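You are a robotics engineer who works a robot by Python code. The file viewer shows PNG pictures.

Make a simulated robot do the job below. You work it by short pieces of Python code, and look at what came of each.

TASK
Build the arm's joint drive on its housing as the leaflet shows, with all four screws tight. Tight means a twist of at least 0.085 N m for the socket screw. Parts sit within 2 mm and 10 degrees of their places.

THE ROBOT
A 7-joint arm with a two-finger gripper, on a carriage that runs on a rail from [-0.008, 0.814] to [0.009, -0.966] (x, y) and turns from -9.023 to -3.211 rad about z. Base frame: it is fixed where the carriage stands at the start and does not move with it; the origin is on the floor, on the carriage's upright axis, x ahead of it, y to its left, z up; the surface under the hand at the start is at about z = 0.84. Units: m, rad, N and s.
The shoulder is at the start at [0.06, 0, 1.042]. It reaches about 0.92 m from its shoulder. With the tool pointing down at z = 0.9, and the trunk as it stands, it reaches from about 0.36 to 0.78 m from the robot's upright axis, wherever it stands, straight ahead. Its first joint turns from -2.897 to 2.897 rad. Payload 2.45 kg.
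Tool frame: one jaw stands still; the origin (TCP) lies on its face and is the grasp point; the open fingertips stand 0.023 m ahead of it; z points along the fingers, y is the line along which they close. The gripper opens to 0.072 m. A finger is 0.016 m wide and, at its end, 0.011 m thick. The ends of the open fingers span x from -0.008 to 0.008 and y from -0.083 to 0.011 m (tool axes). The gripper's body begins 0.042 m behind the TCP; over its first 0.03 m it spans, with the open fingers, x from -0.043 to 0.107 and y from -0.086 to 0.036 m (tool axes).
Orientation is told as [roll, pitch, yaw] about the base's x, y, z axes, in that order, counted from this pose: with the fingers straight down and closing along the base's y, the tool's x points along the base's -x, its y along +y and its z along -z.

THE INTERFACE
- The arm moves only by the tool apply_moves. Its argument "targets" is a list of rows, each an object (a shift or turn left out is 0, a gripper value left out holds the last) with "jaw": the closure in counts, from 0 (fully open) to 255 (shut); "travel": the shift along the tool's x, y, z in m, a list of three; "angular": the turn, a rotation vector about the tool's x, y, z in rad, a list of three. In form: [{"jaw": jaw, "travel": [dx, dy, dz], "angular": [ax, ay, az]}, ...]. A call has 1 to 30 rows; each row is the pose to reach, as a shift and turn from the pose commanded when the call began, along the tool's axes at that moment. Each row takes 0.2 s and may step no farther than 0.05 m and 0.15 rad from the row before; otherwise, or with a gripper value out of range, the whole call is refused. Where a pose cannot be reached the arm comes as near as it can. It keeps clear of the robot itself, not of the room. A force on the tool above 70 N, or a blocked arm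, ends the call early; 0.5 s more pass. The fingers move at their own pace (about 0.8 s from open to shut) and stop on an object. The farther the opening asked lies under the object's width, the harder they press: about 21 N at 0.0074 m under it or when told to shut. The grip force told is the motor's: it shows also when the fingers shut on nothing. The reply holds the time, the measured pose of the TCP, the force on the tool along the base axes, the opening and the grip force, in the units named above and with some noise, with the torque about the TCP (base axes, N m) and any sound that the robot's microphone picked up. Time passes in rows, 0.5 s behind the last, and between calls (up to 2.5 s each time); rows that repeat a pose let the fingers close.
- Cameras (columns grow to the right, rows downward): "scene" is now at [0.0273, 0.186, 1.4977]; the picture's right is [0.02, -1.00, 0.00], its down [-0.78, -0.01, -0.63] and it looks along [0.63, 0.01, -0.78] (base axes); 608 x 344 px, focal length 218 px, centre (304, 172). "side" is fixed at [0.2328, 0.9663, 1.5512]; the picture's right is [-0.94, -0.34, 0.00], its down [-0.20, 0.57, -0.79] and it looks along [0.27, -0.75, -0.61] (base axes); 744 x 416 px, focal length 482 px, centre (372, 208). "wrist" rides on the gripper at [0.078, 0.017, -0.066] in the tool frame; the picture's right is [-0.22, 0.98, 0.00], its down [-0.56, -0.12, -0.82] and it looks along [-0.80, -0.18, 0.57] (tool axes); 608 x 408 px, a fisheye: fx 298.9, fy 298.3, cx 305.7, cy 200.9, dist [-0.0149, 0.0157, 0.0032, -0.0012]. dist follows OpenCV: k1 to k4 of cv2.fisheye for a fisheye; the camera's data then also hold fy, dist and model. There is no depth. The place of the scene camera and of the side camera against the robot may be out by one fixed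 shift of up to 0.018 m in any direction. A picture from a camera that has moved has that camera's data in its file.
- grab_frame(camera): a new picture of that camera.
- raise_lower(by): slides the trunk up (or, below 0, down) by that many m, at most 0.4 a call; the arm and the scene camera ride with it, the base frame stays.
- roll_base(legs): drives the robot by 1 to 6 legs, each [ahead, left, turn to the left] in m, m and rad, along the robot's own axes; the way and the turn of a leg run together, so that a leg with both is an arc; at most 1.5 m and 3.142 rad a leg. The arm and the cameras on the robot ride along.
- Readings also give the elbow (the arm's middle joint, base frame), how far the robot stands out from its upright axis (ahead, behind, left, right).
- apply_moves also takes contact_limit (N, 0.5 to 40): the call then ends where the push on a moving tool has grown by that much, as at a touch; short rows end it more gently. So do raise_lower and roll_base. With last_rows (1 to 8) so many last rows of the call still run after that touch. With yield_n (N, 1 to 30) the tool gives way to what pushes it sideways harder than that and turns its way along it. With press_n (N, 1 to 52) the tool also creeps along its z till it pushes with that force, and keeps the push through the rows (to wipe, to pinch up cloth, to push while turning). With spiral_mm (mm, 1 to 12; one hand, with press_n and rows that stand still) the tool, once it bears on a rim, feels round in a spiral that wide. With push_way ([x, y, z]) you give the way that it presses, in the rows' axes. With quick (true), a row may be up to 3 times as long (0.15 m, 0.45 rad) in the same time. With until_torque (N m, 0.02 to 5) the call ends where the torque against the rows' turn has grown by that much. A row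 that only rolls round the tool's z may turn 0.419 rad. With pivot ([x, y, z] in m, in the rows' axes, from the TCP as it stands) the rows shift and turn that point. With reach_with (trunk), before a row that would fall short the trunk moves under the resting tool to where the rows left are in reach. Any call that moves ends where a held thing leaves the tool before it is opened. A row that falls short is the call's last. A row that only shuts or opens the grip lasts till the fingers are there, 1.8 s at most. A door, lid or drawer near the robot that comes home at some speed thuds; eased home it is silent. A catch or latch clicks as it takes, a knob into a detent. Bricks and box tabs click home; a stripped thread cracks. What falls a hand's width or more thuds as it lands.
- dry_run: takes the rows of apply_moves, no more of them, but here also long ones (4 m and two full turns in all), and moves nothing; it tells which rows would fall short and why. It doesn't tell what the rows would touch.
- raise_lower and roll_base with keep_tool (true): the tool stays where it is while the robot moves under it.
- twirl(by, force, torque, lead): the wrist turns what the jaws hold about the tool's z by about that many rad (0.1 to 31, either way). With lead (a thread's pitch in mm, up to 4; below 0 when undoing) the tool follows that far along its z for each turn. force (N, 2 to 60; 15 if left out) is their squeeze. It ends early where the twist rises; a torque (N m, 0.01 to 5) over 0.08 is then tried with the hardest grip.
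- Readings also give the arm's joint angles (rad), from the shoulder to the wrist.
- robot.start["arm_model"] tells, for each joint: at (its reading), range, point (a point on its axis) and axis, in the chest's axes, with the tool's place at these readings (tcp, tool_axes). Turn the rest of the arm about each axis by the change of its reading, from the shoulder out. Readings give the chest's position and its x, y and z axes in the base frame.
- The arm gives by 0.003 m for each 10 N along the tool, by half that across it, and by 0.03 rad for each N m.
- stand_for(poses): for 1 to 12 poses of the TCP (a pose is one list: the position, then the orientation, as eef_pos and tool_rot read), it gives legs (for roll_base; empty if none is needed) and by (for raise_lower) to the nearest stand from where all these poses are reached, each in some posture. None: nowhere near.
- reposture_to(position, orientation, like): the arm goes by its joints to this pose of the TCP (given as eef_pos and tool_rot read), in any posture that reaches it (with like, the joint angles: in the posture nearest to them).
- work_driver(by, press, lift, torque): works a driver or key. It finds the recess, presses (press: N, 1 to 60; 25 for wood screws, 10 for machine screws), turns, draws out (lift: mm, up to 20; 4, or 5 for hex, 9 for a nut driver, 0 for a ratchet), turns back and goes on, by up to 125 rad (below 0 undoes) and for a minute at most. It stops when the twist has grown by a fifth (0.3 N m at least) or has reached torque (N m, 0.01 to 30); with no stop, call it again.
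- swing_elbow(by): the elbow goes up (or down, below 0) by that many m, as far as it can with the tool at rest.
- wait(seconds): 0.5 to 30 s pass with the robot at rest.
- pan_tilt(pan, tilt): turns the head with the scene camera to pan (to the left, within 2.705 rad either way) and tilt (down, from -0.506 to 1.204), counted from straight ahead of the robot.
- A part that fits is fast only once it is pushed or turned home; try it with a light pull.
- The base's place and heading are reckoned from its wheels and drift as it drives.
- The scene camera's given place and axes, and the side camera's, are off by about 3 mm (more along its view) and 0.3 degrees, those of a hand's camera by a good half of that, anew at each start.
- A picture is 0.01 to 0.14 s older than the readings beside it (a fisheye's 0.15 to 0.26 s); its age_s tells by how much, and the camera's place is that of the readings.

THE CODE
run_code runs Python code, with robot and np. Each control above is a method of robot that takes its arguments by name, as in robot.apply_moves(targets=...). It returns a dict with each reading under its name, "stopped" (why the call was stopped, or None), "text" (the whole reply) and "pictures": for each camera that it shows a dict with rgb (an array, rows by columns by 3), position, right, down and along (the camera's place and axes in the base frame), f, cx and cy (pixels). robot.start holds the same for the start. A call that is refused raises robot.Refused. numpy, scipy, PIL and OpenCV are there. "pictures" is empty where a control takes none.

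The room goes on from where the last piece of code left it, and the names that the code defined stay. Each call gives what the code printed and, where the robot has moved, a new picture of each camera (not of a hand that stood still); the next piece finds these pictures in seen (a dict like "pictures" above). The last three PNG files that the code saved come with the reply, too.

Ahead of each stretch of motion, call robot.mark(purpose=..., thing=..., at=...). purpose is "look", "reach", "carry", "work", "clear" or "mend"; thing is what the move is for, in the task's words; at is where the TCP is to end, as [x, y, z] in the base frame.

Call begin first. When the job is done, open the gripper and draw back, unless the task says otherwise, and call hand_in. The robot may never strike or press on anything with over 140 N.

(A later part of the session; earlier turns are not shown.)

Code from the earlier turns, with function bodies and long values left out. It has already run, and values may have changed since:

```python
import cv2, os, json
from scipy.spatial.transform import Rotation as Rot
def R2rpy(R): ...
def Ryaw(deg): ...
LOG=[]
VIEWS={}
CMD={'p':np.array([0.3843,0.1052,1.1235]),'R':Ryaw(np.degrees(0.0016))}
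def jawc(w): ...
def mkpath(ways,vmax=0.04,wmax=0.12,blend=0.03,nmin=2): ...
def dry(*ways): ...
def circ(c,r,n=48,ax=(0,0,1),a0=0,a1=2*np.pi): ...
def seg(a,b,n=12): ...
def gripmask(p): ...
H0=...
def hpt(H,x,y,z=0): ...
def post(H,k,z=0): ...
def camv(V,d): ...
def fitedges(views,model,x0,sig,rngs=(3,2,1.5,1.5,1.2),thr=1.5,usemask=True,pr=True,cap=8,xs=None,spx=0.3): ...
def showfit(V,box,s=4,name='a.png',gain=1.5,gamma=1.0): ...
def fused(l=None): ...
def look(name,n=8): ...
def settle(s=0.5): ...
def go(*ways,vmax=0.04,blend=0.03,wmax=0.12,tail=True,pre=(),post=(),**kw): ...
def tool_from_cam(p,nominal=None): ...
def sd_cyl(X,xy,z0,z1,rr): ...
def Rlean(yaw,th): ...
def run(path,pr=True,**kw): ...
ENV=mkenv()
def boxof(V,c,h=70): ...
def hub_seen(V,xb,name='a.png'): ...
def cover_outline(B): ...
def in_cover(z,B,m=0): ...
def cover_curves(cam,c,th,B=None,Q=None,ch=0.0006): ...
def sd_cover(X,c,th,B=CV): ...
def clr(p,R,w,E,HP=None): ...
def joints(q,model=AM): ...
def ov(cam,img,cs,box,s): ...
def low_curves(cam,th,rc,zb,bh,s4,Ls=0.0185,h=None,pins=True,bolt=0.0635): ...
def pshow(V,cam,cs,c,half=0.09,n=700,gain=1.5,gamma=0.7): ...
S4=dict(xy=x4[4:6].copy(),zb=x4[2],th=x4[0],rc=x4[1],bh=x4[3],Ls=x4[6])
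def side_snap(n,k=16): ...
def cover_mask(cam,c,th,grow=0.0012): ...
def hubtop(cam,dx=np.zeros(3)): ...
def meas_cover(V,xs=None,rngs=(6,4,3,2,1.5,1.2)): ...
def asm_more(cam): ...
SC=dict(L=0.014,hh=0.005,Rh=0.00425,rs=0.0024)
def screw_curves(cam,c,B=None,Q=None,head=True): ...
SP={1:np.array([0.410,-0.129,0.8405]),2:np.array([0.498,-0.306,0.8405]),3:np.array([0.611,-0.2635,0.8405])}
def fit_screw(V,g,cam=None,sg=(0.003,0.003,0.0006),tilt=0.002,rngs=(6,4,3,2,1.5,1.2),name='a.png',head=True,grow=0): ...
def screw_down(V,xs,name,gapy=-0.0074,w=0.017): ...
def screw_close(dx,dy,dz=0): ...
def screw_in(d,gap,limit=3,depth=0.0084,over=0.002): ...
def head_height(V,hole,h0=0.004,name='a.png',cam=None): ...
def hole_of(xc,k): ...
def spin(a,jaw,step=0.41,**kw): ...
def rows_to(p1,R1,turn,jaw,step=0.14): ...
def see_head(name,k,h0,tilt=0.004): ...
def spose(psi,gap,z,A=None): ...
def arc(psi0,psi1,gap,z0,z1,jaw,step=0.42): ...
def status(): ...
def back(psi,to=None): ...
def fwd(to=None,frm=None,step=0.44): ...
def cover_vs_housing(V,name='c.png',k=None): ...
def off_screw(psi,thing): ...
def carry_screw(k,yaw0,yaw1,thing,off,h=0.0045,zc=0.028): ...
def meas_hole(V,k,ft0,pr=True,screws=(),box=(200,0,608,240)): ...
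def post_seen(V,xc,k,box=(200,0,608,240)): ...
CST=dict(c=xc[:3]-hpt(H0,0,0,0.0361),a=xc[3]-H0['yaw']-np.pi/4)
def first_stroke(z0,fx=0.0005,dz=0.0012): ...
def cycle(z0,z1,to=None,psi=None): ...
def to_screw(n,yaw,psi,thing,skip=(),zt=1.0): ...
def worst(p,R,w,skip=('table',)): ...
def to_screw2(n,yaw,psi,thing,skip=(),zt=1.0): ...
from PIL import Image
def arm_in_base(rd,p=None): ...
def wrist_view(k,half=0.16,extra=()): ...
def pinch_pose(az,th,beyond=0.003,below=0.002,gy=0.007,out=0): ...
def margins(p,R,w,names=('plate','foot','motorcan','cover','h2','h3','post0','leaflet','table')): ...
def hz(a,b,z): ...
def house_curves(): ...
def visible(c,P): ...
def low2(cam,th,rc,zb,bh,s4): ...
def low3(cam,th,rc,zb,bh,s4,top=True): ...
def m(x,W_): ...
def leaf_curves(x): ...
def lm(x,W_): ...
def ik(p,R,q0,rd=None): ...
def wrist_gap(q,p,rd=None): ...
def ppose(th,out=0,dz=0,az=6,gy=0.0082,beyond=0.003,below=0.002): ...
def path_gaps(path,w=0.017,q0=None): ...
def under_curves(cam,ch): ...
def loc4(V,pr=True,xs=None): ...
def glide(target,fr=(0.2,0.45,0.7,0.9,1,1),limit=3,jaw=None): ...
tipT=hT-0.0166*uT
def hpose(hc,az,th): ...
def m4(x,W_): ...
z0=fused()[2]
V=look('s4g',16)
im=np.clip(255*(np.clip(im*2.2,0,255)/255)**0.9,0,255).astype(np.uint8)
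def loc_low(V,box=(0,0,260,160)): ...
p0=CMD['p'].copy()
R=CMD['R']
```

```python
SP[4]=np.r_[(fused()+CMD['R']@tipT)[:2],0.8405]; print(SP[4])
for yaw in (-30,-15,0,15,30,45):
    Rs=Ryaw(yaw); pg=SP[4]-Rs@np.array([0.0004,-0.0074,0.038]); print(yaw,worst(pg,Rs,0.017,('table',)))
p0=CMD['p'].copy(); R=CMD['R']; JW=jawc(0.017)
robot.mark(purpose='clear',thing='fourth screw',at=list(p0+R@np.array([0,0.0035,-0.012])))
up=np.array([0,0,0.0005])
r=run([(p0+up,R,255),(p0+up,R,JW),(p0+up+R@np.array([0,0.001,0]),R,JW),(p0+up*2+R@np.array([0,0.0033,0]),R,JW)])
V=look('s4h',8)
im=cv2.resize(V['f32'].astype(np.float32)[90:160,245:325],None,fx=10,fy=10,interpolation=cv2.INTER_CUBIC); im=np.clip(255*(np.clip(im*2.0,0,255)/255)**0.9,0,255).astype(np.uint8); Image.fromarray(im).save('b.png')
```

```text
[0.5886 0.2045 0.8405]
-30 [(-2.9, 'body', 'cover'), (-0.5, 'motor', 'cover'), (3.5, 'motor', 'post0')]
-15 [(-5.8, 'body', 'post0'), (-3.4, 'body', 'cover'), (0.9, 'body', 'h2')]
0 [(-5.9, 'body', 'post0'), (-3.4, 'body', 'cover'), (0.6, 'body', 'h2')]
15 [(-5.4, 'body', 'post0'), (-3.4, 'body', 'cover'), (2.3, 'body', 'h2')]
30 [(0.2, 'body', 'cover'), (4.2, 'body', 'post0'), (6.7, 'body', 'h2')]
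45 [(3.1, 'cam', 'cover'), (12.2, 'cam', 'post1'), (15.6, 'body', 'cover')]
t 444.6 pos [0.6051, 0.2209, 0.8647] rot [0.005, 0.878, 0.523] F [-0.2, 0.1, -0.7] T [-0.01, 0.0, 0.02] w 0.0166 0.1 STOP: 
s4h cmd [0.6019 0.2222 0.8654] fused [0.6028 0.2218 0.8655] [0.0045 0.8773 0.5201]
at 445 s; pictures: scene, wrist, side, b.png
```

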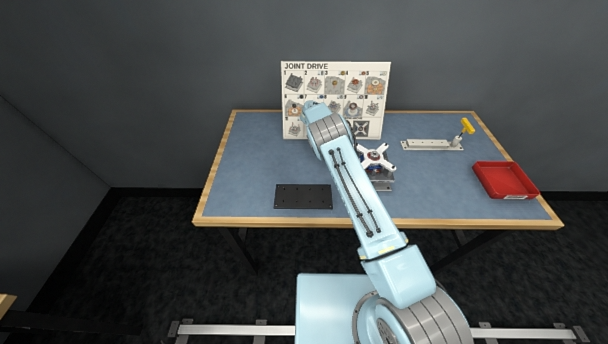

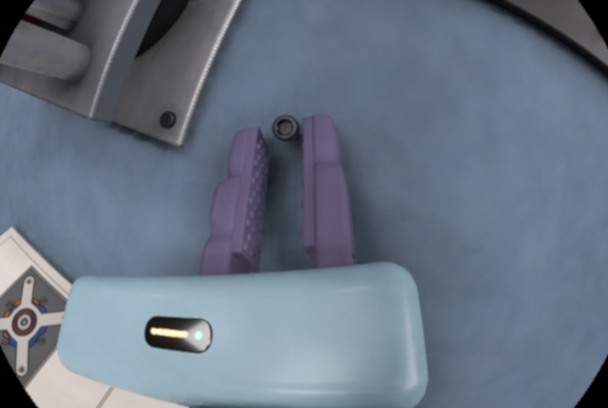

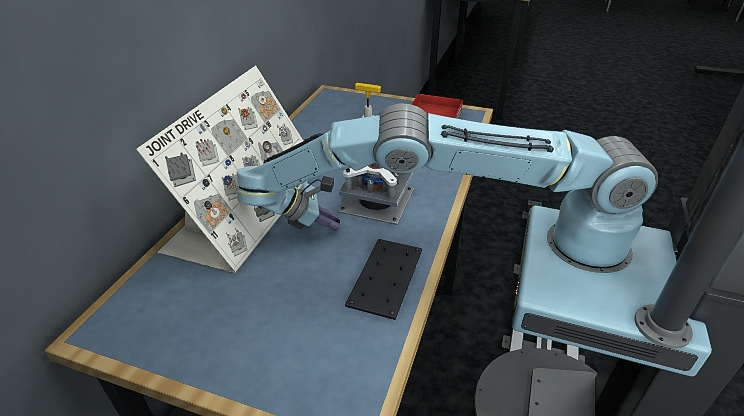

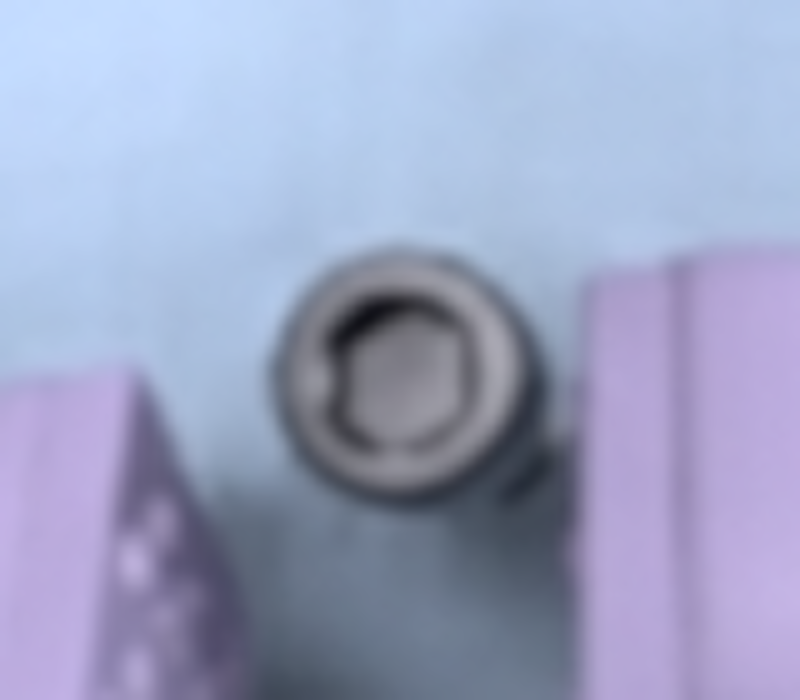

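```python
for yaw in (-90,-75,-60,35,40,120,125,130,135,140,145,150):
    Rs=Ryaw(yaw); pg=SP[4]-Rs@np.array([0.0004,-0.0074,0.038]); print(yaw,worst(pg,Rs,0.017,('table',)))
ENV['s4']=lambda X: sd_cyl(X,SP[4],0.84,0.86,0.0045)
yaw=138; Rs=Ryaw(yaw); pg=SP[4]-Rs@np.array([0.0004,-0.0074,0.038]); ph=pg+[0,0,0.0115]
p0=CMD['p'].copy(); R=CMD['R']
def cpose(c,az,th): R=Rlean(az,-th); return np.array(c)-R@np.array([0.0004,-0.008,0.023]),R
c0=p0+R@np.array([0.0004,-0.008,0.023]); print(c0)
ways=[(p0+R@np.array([0,0,-0.011])+[0,0,0.003],Rlean(30,-47)),cpose([0.603,0.218,0.885],42,30),cpose([0.60,0.222,0.905],75,12),cpose([0.593,0.214,0.90],115,2),cpose(np.r_[SP[4][:2],0.882],yaw,0),(ph,Rs)]
path=mkpath(ways,vmax=0.02,blend=0.008,wmax=0.145); print(len(path)); g=path_gaps(path); dry(*ways)
```

```text
-90 [(19.1, 'motor', 'cover'), (23.1, 'motor', 'post0'), (23.4, 'motor', 'plate')]
-75 [(16.9, 'motor', 'cover'), (19.8, 'motor', 'pin2'), (20.0, 'motor', 'plate')]
-60 [(9.9, 'motor', 'cover'), (12.4, 'body', 'pin2'), (13.9, 'motor', 'post0')]
35 [(5.6, 'body', 'cover'), (9.6, 'body', 'post0'), (12.0, 'cam', 'cover')]
40 [(4.9, 'cam', 'cover'), (10.8, 'body', 'cover'), (13.7, 'cam', 'post1')]
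120 [(-3.3, 'cam', 'cover'), (-1.9, 'cam', 'h2'), (4.5, 'cam', 'post0')]
125 [(-0.8, 'cam', 'cover'), (0.5, 'cam', 'h2'), (6.9, 'cam', 'post0')]
130 [(3.6, 'cam', 'cover'), (6.1, 'cam', 'h2'), (11.1, 'cam', 'post0')]
135 [(9.3, 'cam', 'cover'), (12.4, 'cam', 'h2'), (16.4, 'cam', 'post0')]
140 [(15.2, 'cam', 'cover'), (18.8, 'cam', 'h2'), (20.7, 'body', 'cover')]
145 [(20.2, 'body', 'cover'), (21.2, 'cam', 'cover'), (21.4, 'wrist', 'cover')]
150 [(20.6, 'body', 'cover'), (20.9, 'wrist', 'cover'), (24.2, 'body', 'plate')]
[0.5905 0.2063 0.8509]
18
[0.606 0.225 0.871] wrist 26 (4.7, 'mov', 's4')
[0.609 0.227 0.881] wrist 44 (11.4, 'mov', 's4')
[0.608 0.23  0.893] wrist 73 (19.9, 'mov', 's4')
[0.606 0.232 0.904] wrist 103 (29.2, 'mov', 's4')
[0.604 0.231 0.91 ] wrist 123 (33.8, 'mov', 's4')
[0.601 0.231 0.915] wrist 142 (37.6, 'fix', 's4')
[0.598 0.23  0.92 ] wrist 161 (41.2, 'fix', 's4')
[0.595 0.229 0.924] wrist 178 (44.5, 'cam', 'h2')
[0.593 0.228 0.927] wrist 190 (42.7, 'cam', 'h2')
[0.591 0.224 0.926] wrist 196 (39.1, 'cam', 'h2')
[0.59  0.221 0.925] wrist 200 (35.7, 'cam', 'h2')
[0.588 0.217 0.924] wrist 204 (32.0, 'cam', 'h2')
[0.586 0.214 0.923] wrist 206 (28.1, 'cam', 'h2')
[0.585 0.21  0.92 ] wrist 206 (22.7, 'cam', 'h2')
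[0.584 0.205 0.914] wrist 204 (15.6, 'cam', 'h2')
[0.583 0.201 0.908] wrist 200 (19.7, 'cam', 'h2')
[0.583 0.199 0.898] wrist 195 (15.4, 'mov', 's4')
[0.583 0.199 0.89 ] wrist 192 (8.7, 'mov', 's4')
every row is in reach
at 445 s; pictures: scene, wrist, side
```

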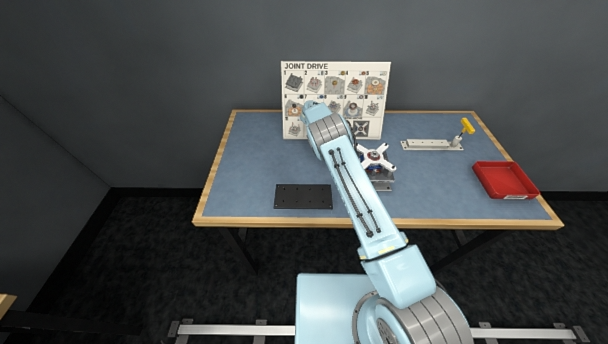

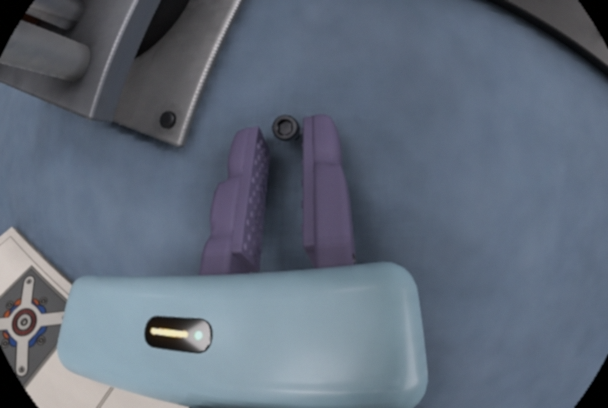

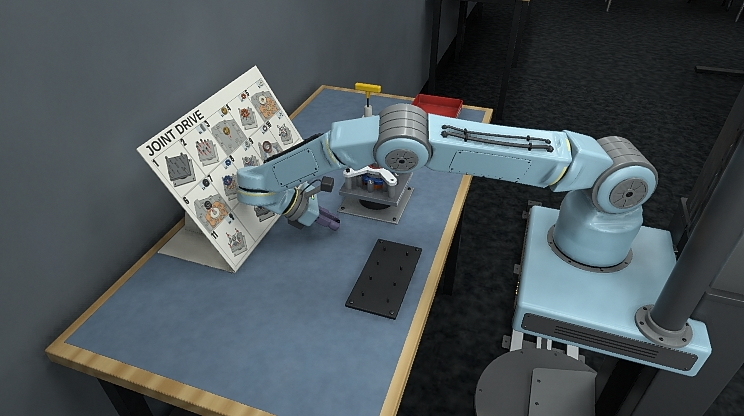

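```python
yaw=139; Rs=Ryaw(yaw); pg=SP[4]-Rs@np.array([0.0004,-0.0074,0.038]); ph=pg+[0,0,0.0115]
pre=[(p0+R@np.array([0,0.0003*k,-z])+[0,0,0.2*z],R,JW) for k,z in ((1,0.002),(2,0.0055),(2,0.010))]
ways=[cpose([0.604,0.219,0.882],40,33),cpose([0.601,0.224,0.907],75,12),cpose([0.594,0.216,0.904],118,2),cpose(np.r_[SP[4][:2]+[0.001,0.002],0.886],yaw,0),(ph,Rs)]
robot.mark(purpose='reach',thing='fourth screw',at=list(pg))
r=go(*ways,pre=pre,vmax=0.02,blend=0.008,wmax=0.145); settle(0.8); status()
V=look('s4i',16); xs=fit_screw(V,SP[4])
```

```text
t 449.9 pos [0.5849, 0.1983, 0.8885] rot [0.0, -0.003, 2.421] F [-0.4, -0.2, 0.0] T [-0.05, 0.0, -0.01] w 0.0166 0.0 STOP: 
t 450.7 pos [0.5848, 0.1983, 0.8885] rot [0.0, -0.003, 2.421] F [-0.4, 0.0, 0.0] T [-0.01, 0.04, -0.02] w 0.0166 0.0 STOP: 
   | mean force: [-0.25, -0.1, 0.14]
q [0.051, 0.787, 0.309, 1.74, -0.555, 0.78, -2.171] elbow [0.373, 0.1117, 1.3013] eef-cmd [ 0.0013 -0.0009 -0.0015]
s4i cmd [0.5835 0.1992 0.89  ] fused [0.5835 0.1997 0.89  ] [ 0.0004 -0.0023  2.4201]
fit [589.55 205.66 840.77   0.19   0.43] 
 sd [0.19 0.33 0.53 1.96 1.9 ] n 30 med px 0.11
at 451 s; pictures: scene, wrist, side, a.png
```

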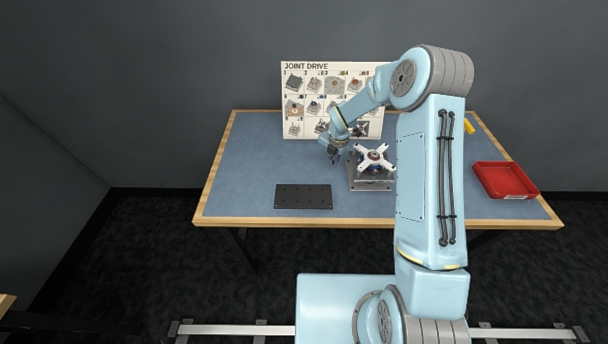

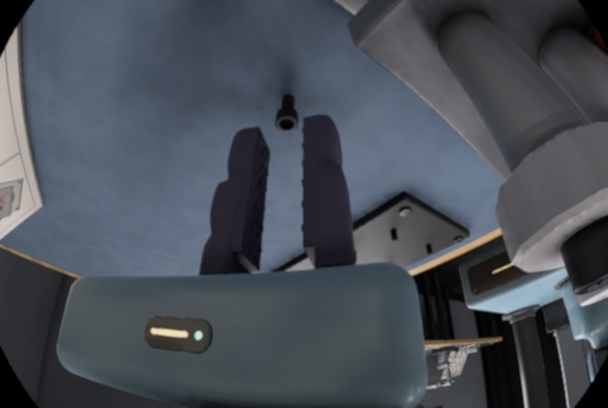

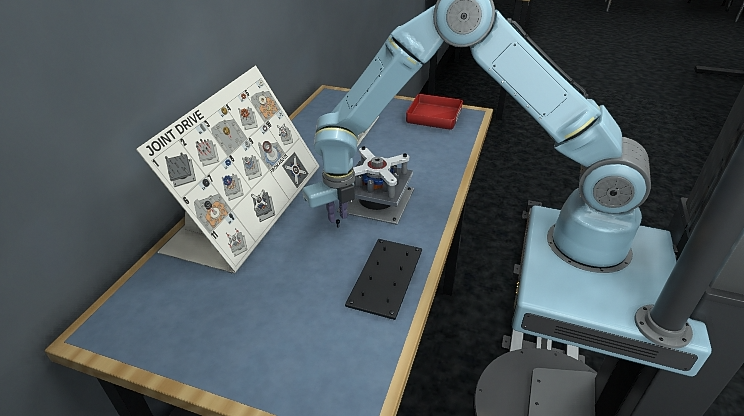

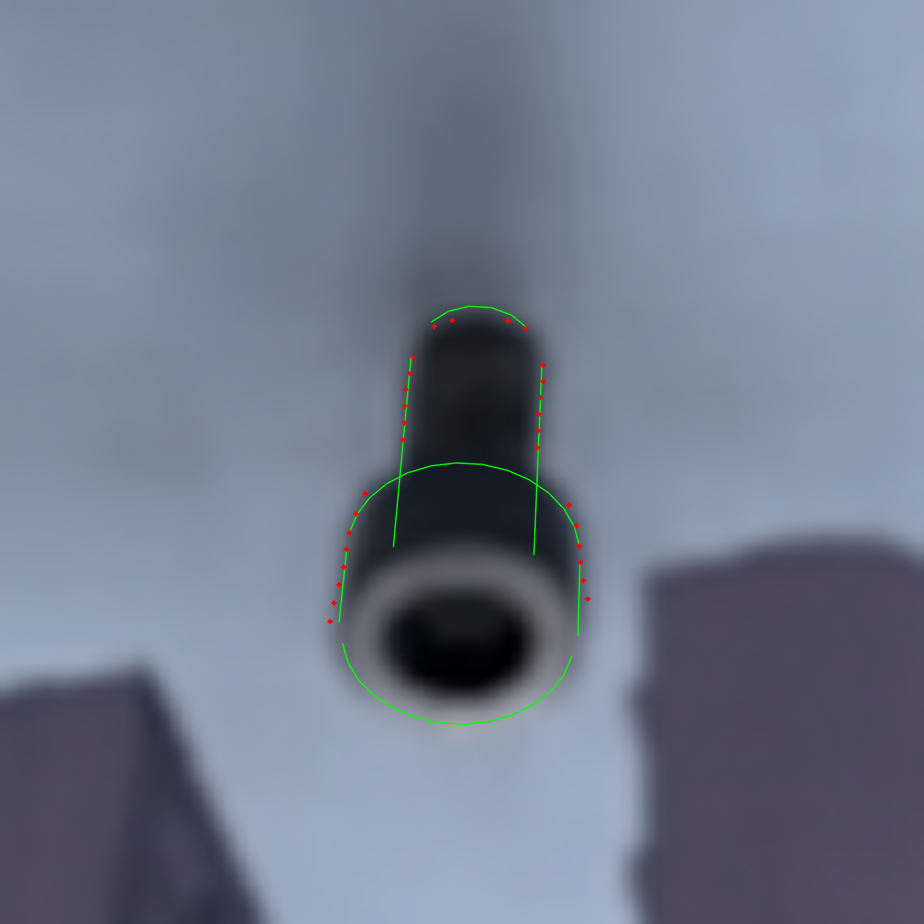

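```python
V,xs,ft=screw_down(V,xs,'s4j')
```

```text
d [ 0.001   0.0007 -0.0113]
t 452.2 pos [0.5855, 0.1991, 0.8765] rot [0.0, -0.003, 2.421] F [0.2, 0.0, -0.1] T [0.02, 0.01, -0.01] w 0.0166 0.2 STOP: 
t 452.7 pos [0.5855, 0.1991, 0.8768] rot [0.0, -0.003, 2.421] F [0.5, -0.6, -0.3] T [-0.02, 0.02, 0.0] w 0.0166 0.1 STOP: 
   | mean force: [0.16, -0.03, 0.16]
s4j cmd [0.5844 0.1999 0.8787] fused [0.5847 0.1998 0.8781] [ 0.0003 -0.0022  2.4199]
fit [588.78 206.49 839.78  -0.16   0.2 ] 
 sd [0.24 0.39 0.46 1.96 1.89] n 36 med px 0.17
tip in tool [-0.0013 -0.0077  0.0384]
at 453 s; pictures: scene, wrist, side, a.png
```

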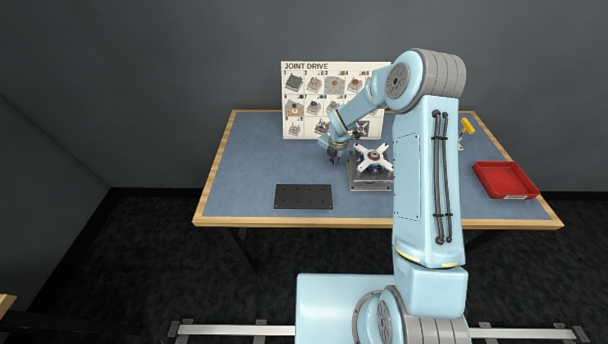

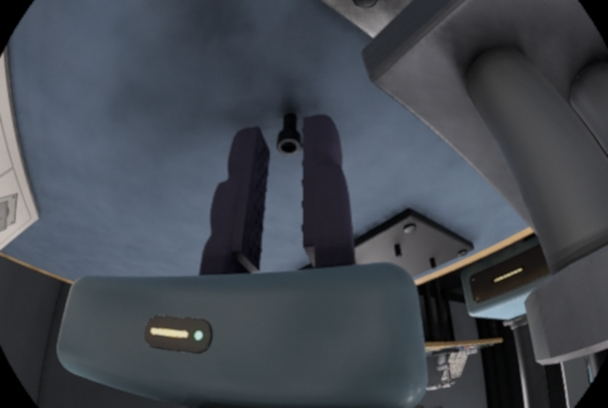

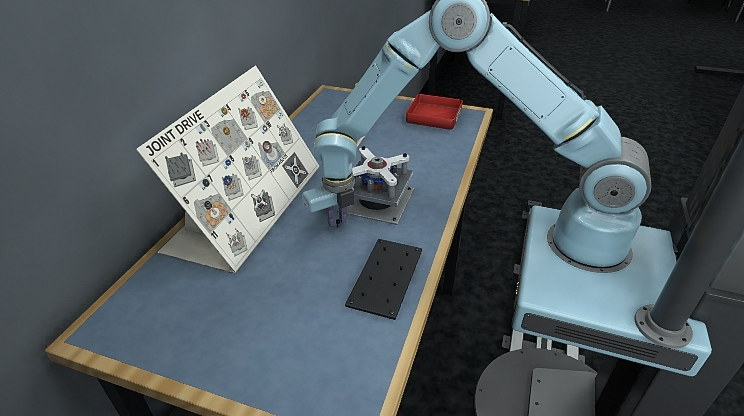

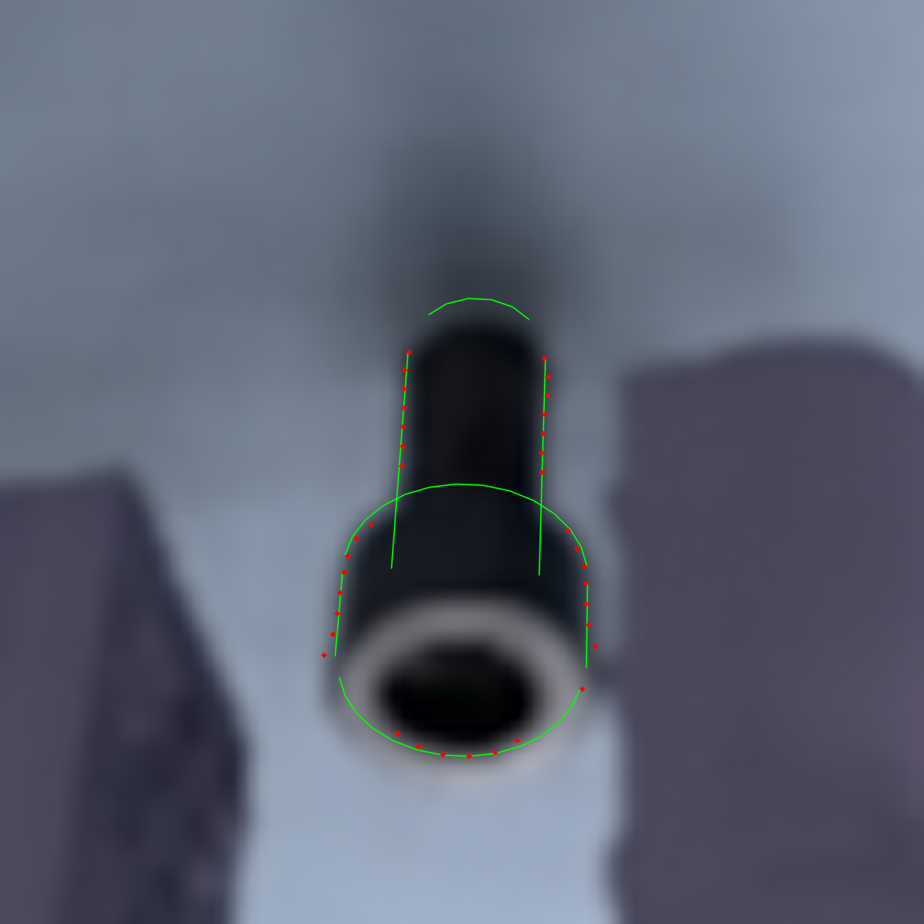

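```python
def fit_screw2(V,g,sg=(0.002,0.002,0.0005),tilt=0.002,rngs=(4,3,2,1.5,1.2),grow=0):
    W_=dict(V); W_.pop('sm',None); W_['gm']=gripmask(dict(rgb=V['rgb']))
    if grow<0: W_['gm']=cv2.erode(W_['gm'],np.ones((1-2*grow,1-2*grow),np.uint8))
    def m(x,W_):
        cs=screw_curves(W_,x[:3],Q=Rot.from_rotvec([x[3],x[4],0]).as_matrix()); del cs[5]
        cs.append((circ(x[:3]+[0,0,SC['L']+SC['hh']],0.00295,24),'abs',None)); return cs
    x=fitedges([W_],m,[*g,0,0],list(sg)+[tilt,tilt],rngs=rngs,thr=1,cap=6)
    showfit(W_,boxof(W_,x[:3]+[0,0,0.008],42),s=11,name='a.png',gain=1.5,gamma=0.8); tp,tR=V['fp']; ft=tR.T@(x[:3]-tp); print('tip in tool',ft); return x,ft
xs,ft=fit_screw2(V,np.array([0.5893,0.2058,0.8407]))
```

```text
fit [588.58 206.78 840.56  -0.17   0.79] 
 sd [0.15 0.25 0.3  1.93 1.83] n 58 med px 0.11
tip in tool [-0.0016 -0.0078  0.0376]
at 453 s; pictures: a.png
```

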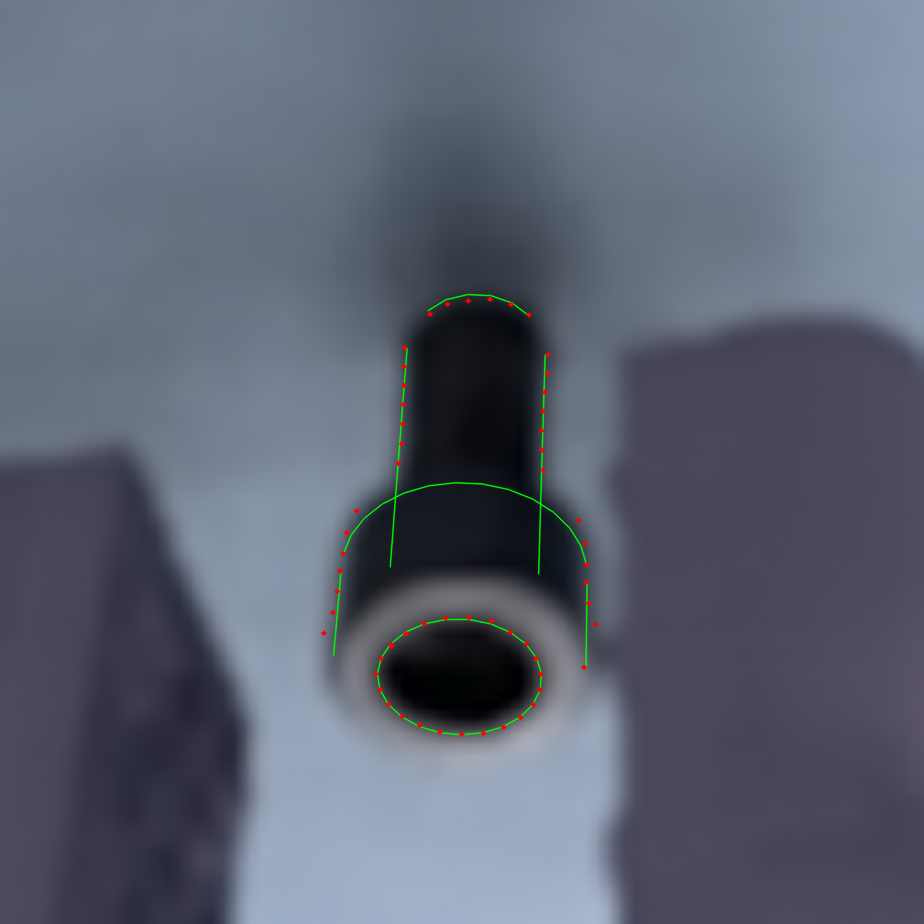

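```python
r=screw_close(-0.0015,-0.0019,0)
V=look('s4k',16); tp,tR=V['fp']; xs,ft=fit_screw2(V,tp+tR@np.array([0.0003,-0.0046,0.0376]),tilt=0.02,grow=-2)
```

```text
t 454.1 pos [0.5871, 0.203, 0.877] rot [0.0, -0.003, 2.421] F [-1.1, 0.1, 0.6] T [0.01, 0.04, 0.02] w 0.0082 20.8 STOP: 
   | mean force: [-0.04, -0.02, 0.22]
s4k cmd [0.5846 0.2023 0.8787] fused [0.5849 0.2034 0.8789] [-0.0003 -0.0024  2.4203]
fit [588.4  207.09 840.92   5.13 -19.  ] 
 sd [ 0.17  0.26  0.34 16.65 11.23] n 45 med px 0.14
tip in tool [ 0.0004 -0.0051  0.0379]
at 454 s; pictures: scene, wrist, side, a.png
```

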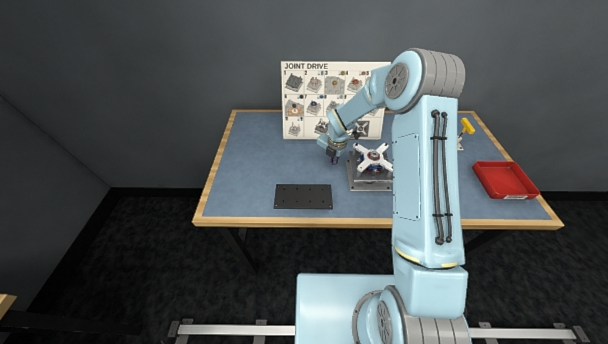

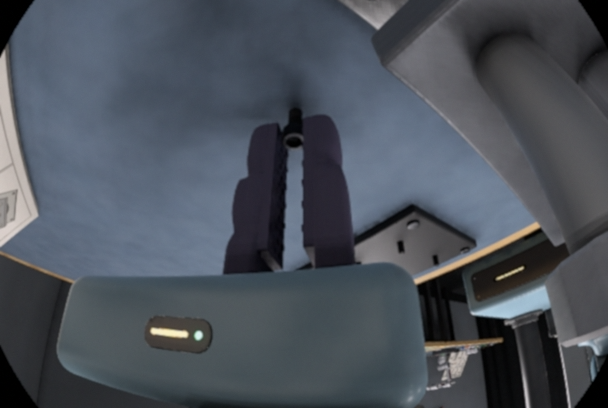

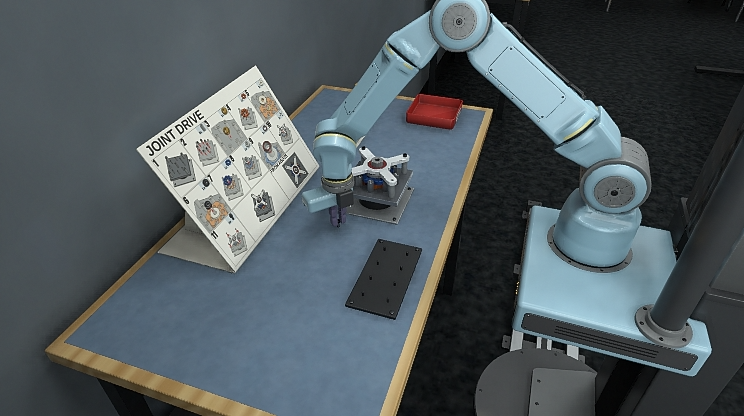

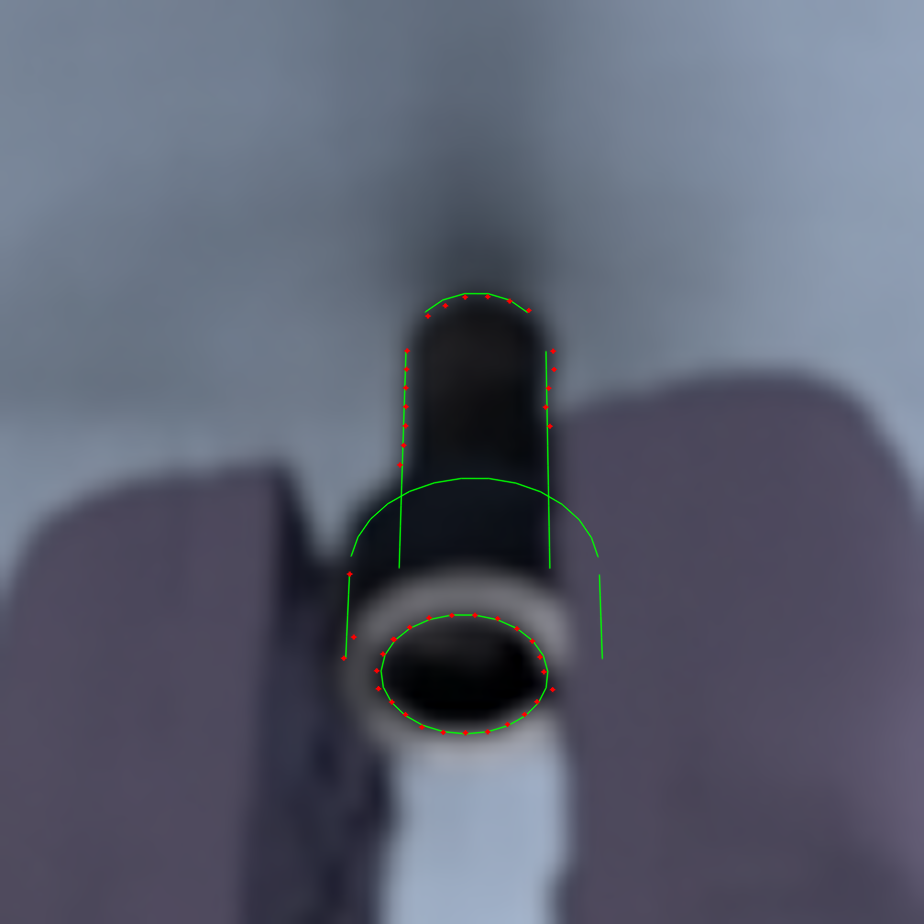

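```python
ftS=np.array([0.0004,-0.0048,0.0379]); ENV.pop('s4',None)
carry_screw(1,139,126,'fourth screw',np.array([0.0003,0.0008,0]),zc=0.022)
CST['c']=np.array([0.0006,0.0012,0.0005]); CST['a']=0.006
V=look('s4l',16); hole,ftS2,xc=meas_hole(V,1,ftS,screws=(0,2,3),box=(0,0,608,260))
dp=post_seen(V,xc,1,box=(0,0,608,260)); print('post - hole',dp)
```

```text
8
path clearance (19.5, 'mov', 'cover', 7, array([0.483, 0.128, 0.987]))
tip clearance [54, 57, 50, 51, 58, 30, 17, 5]
t 456.7 pos [0.4841, 0.1274, 0.9874] rot [0.0, -0.005, 2.201] F [-0.6, 0.0, -0.2] T [-0.02, 0.0, 0.01] w 0.0082 20.8 STOP: 
t 457.7 pos [0.4841, 0.1275, 0.9874] rot [0.0, -0.005, 2.201] F [0.0, 0.3, 0.3] T [-0.01, -0.02, 0.0] w 0.0082 21.0 STOP: 
   | mean force: [-0.27, -0.08, -0.06]
q [0.229, 0.422, 0.323, 2.072, -0.408, 0.789, -2.178] elbow [0.2551, 0.0819, 1.3973] eef-cmd [ 0.0012 -0.0009  0.    ]
s4l cmd [0.4829 0.1284 0.9874] fused [0.4827 0.1284 0.988 ] [-0.0003 -0.0048  2.1996]
fit [538.25  81.19 937.49 797.22   0.3   -0.82] 
 sd [0.1  0.06 0.17 1.45 2.6  1.98] n 63 med px 0.27
fit [ 0.01 -4.96 37.84 -4.75  5.45] 
 sd [0.22 0.08 0.27 7.78 6.45] n 25 med px 0.21
cover-H0 [-0.0004  0.0022  0.0009] ang 0.16161334172458908 hole local corr [0.0004 0.0001 0.    ] 
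tip in tool [ 0.     -0.005   0.0378] hole - tip [-0.0001  0.0008 -0.0043]
fit [-0.39 -1.09 -2.44  0.47 -1.45  2.06] 
 sd [0.32 0.32 0.26 1.73 1.82 1.79] n 42 med px 0.16
tool in housing frame [0.4823 0.1273 0.9856] [-0.0018 -0.0043  2.2017]
cover vs housing [-0.0007  0.0012  0.0346] 0.27998064022746405 holes vs posts [array([-0.001 ,  0.0015]), array([-0.001,  0.001]), array([-0.0005,  0.0009]), array([-0.0005,  0.0014])] fused-vis [0.0004 0.0011 0.0025]
post - hole [ 0.001 -0.001 -0.   ]
at 458 s; pictures: scene, wrist, side, b.png, a.png, c.png
```

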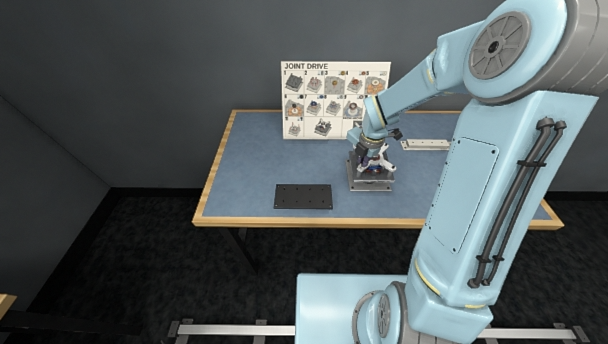

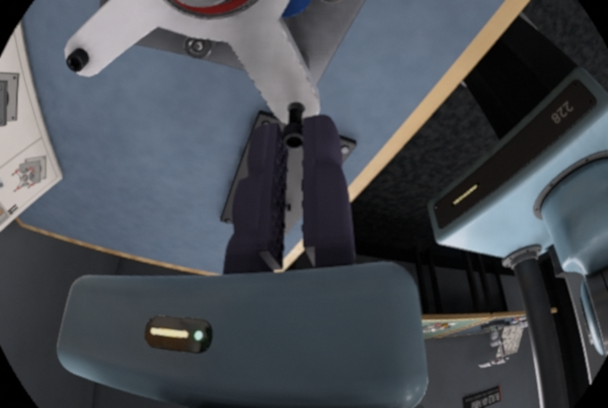

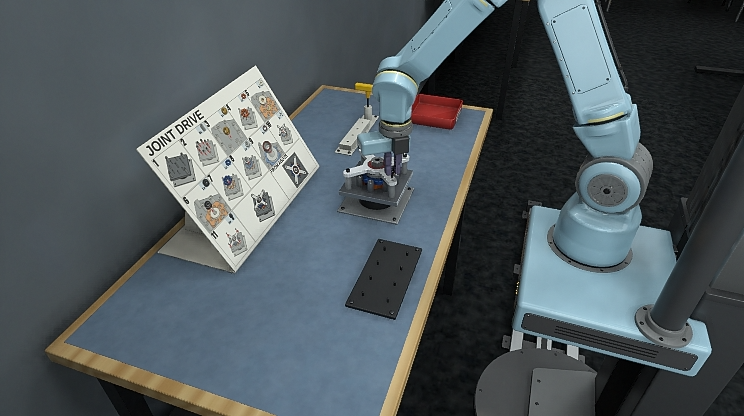

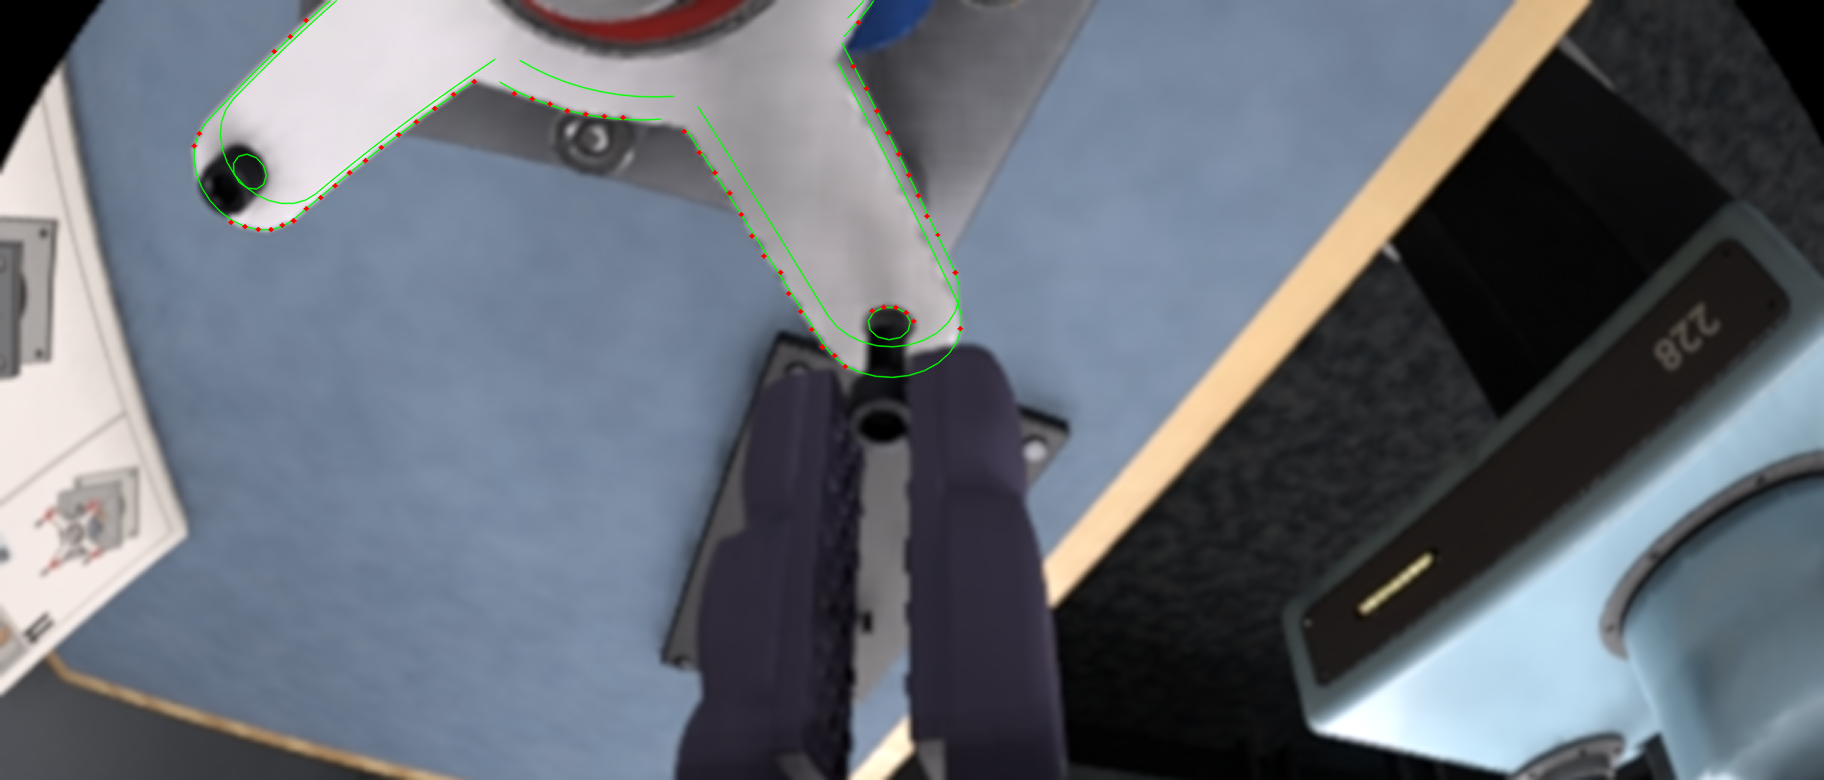

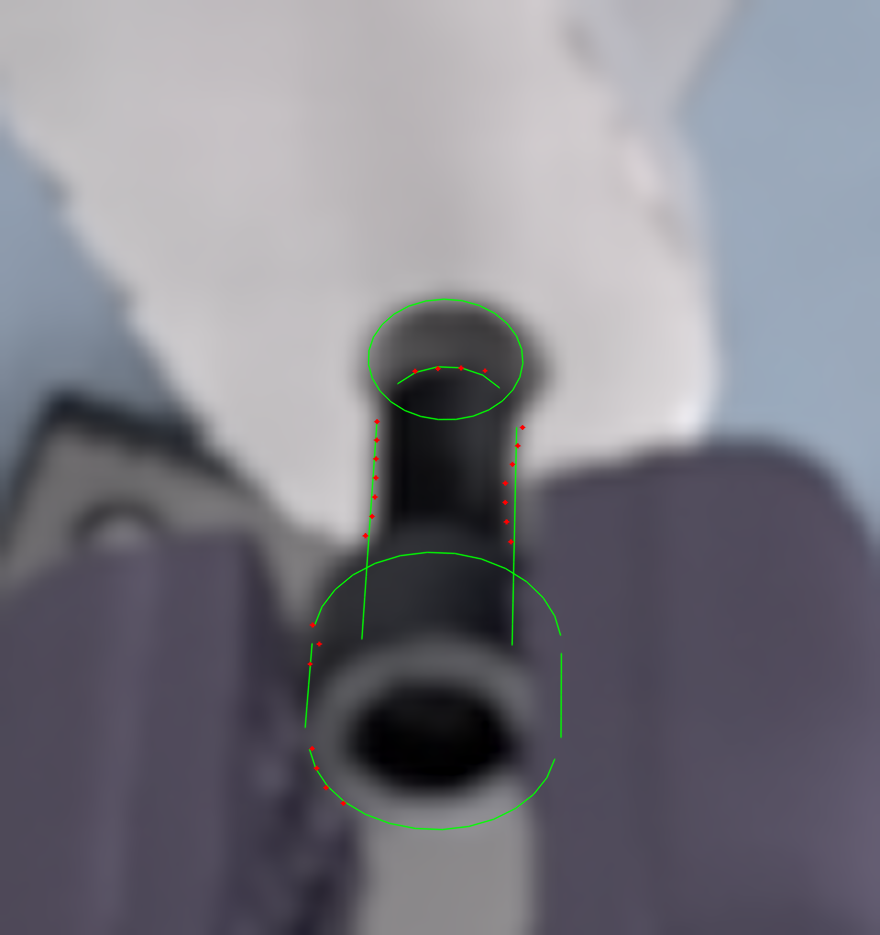

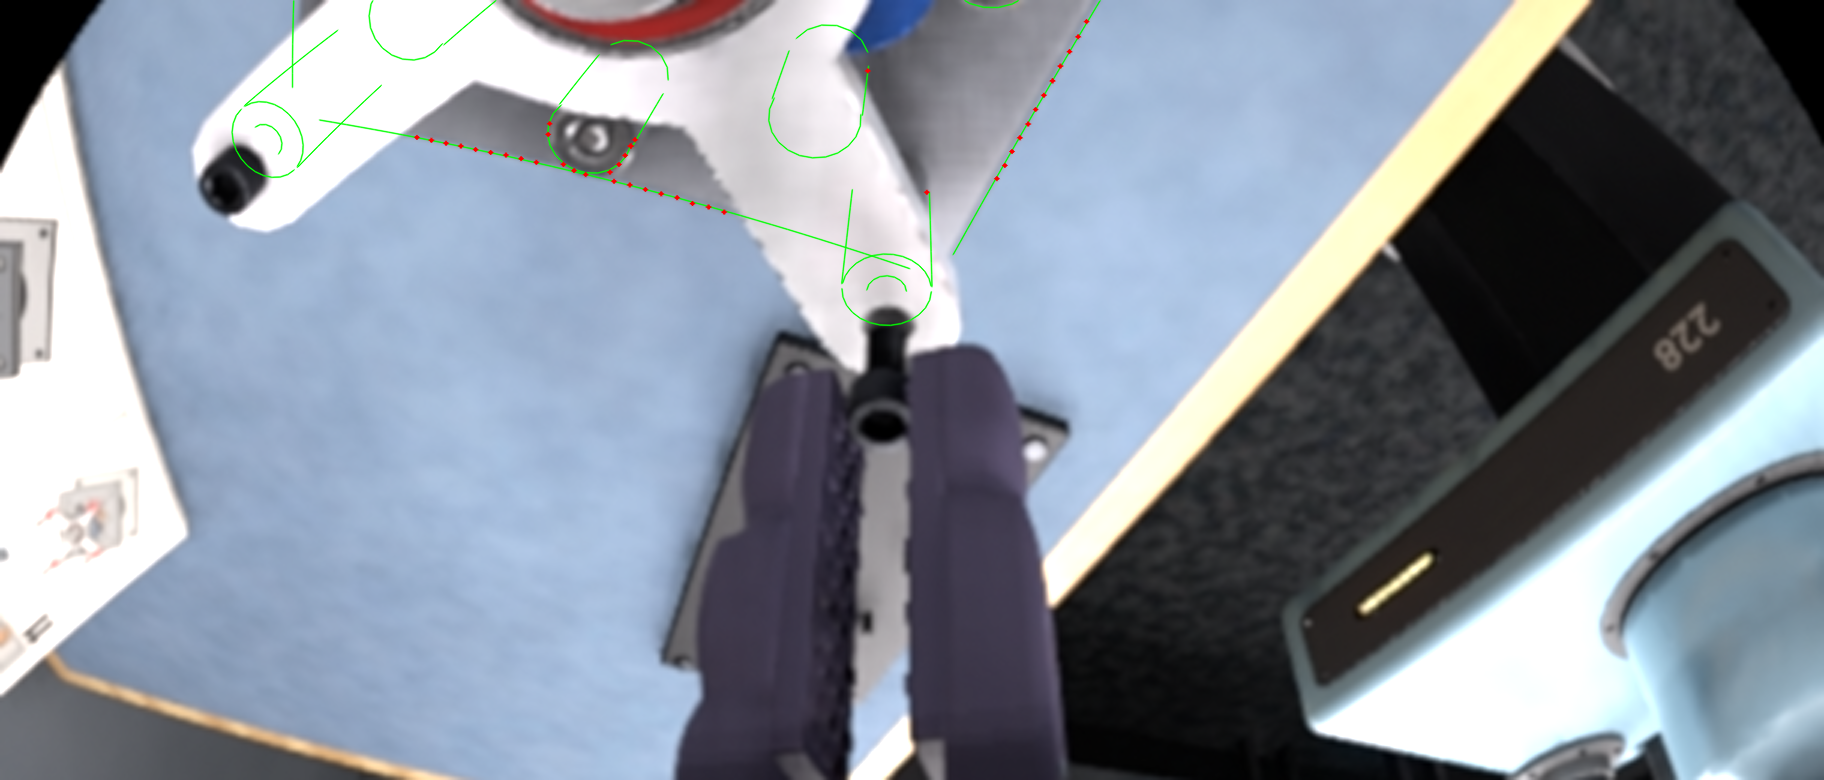

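```python
r=screw_in((-0.0003,0.0007),0.0043); settle(0.6); status()
V=look('s4m',16); hole,ftS2,xc=meas_hole(V,1,ftS,screws=(0,2,3),box=(0,0,608,260))
print('axis by cmd',CMD['p']+CMD['R']@np.array([0.0,-0.0043,0.038]),'post',post(H0,1))
```

```text
t 460.0 pos [0.4835, 0.1288, 0.9719] rot [0.0, -0.005, 2.201] F [0.4, 0.0, 0.2] T [0.01, 0.0, 0.0] w 0.0082 21.2 STOP: stopped in row 8: the force on the tool changed by as much as was asked; the commanded pose now lies on the row's line, as far along as the tool got
went 14.6 of 12.7 eef [-0.0006  0.0013 -0.0155]
t 460.6 pos [0.4835, 0.1288, 0.972] rot [0.0, -0.005, 2.201] F [0.1, 0.1, -0.1] T [-0.03, 0.0, 0.02] w 0.0082 20.7 STOP: 
   | mean force: [0.08, 0.11, 0.11]
q [0.216, 0.447, 0.314, 2.086, -0.412, 0.745, -2.147] elbow [0.2634, 0.0802, 1.3921] eef-cmd [ 0.0009 -0.0003 -0.0019]
s4m cmd [0.4826 0.1291 0.9739] fused [0.4822 0.1302 0.9738] [-0.0001 -0.004   2.1999]
fit [537.94  81.32 937.65 796.41  -0.12   1.17] 
 sd [0.08 0.05 0.15 1.17 2.66 2.19] n 54 med px 0.16
fit [ 1.25 -4.61 38.06  2.2  -2.42] 
 sd [0.3  0.16 0.28 9.56 9.2 ] n 14 med px 0.28
cover-H0 [-0.0008  0.0023  0.001 ] ang 0.11536586153911799 hole local corr [0. 0. 0.] 
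tip in tool [ 0.0013 -0.0046  0.0381] hole - tip [-0.0008  0.0003  0.0103]
axis by cmd [0.4861 0.1316 0.9359] post [0.4867 0.1301 0.9005]
at 461 s; pictures: scene, wrist, side, b.png, a.png
```

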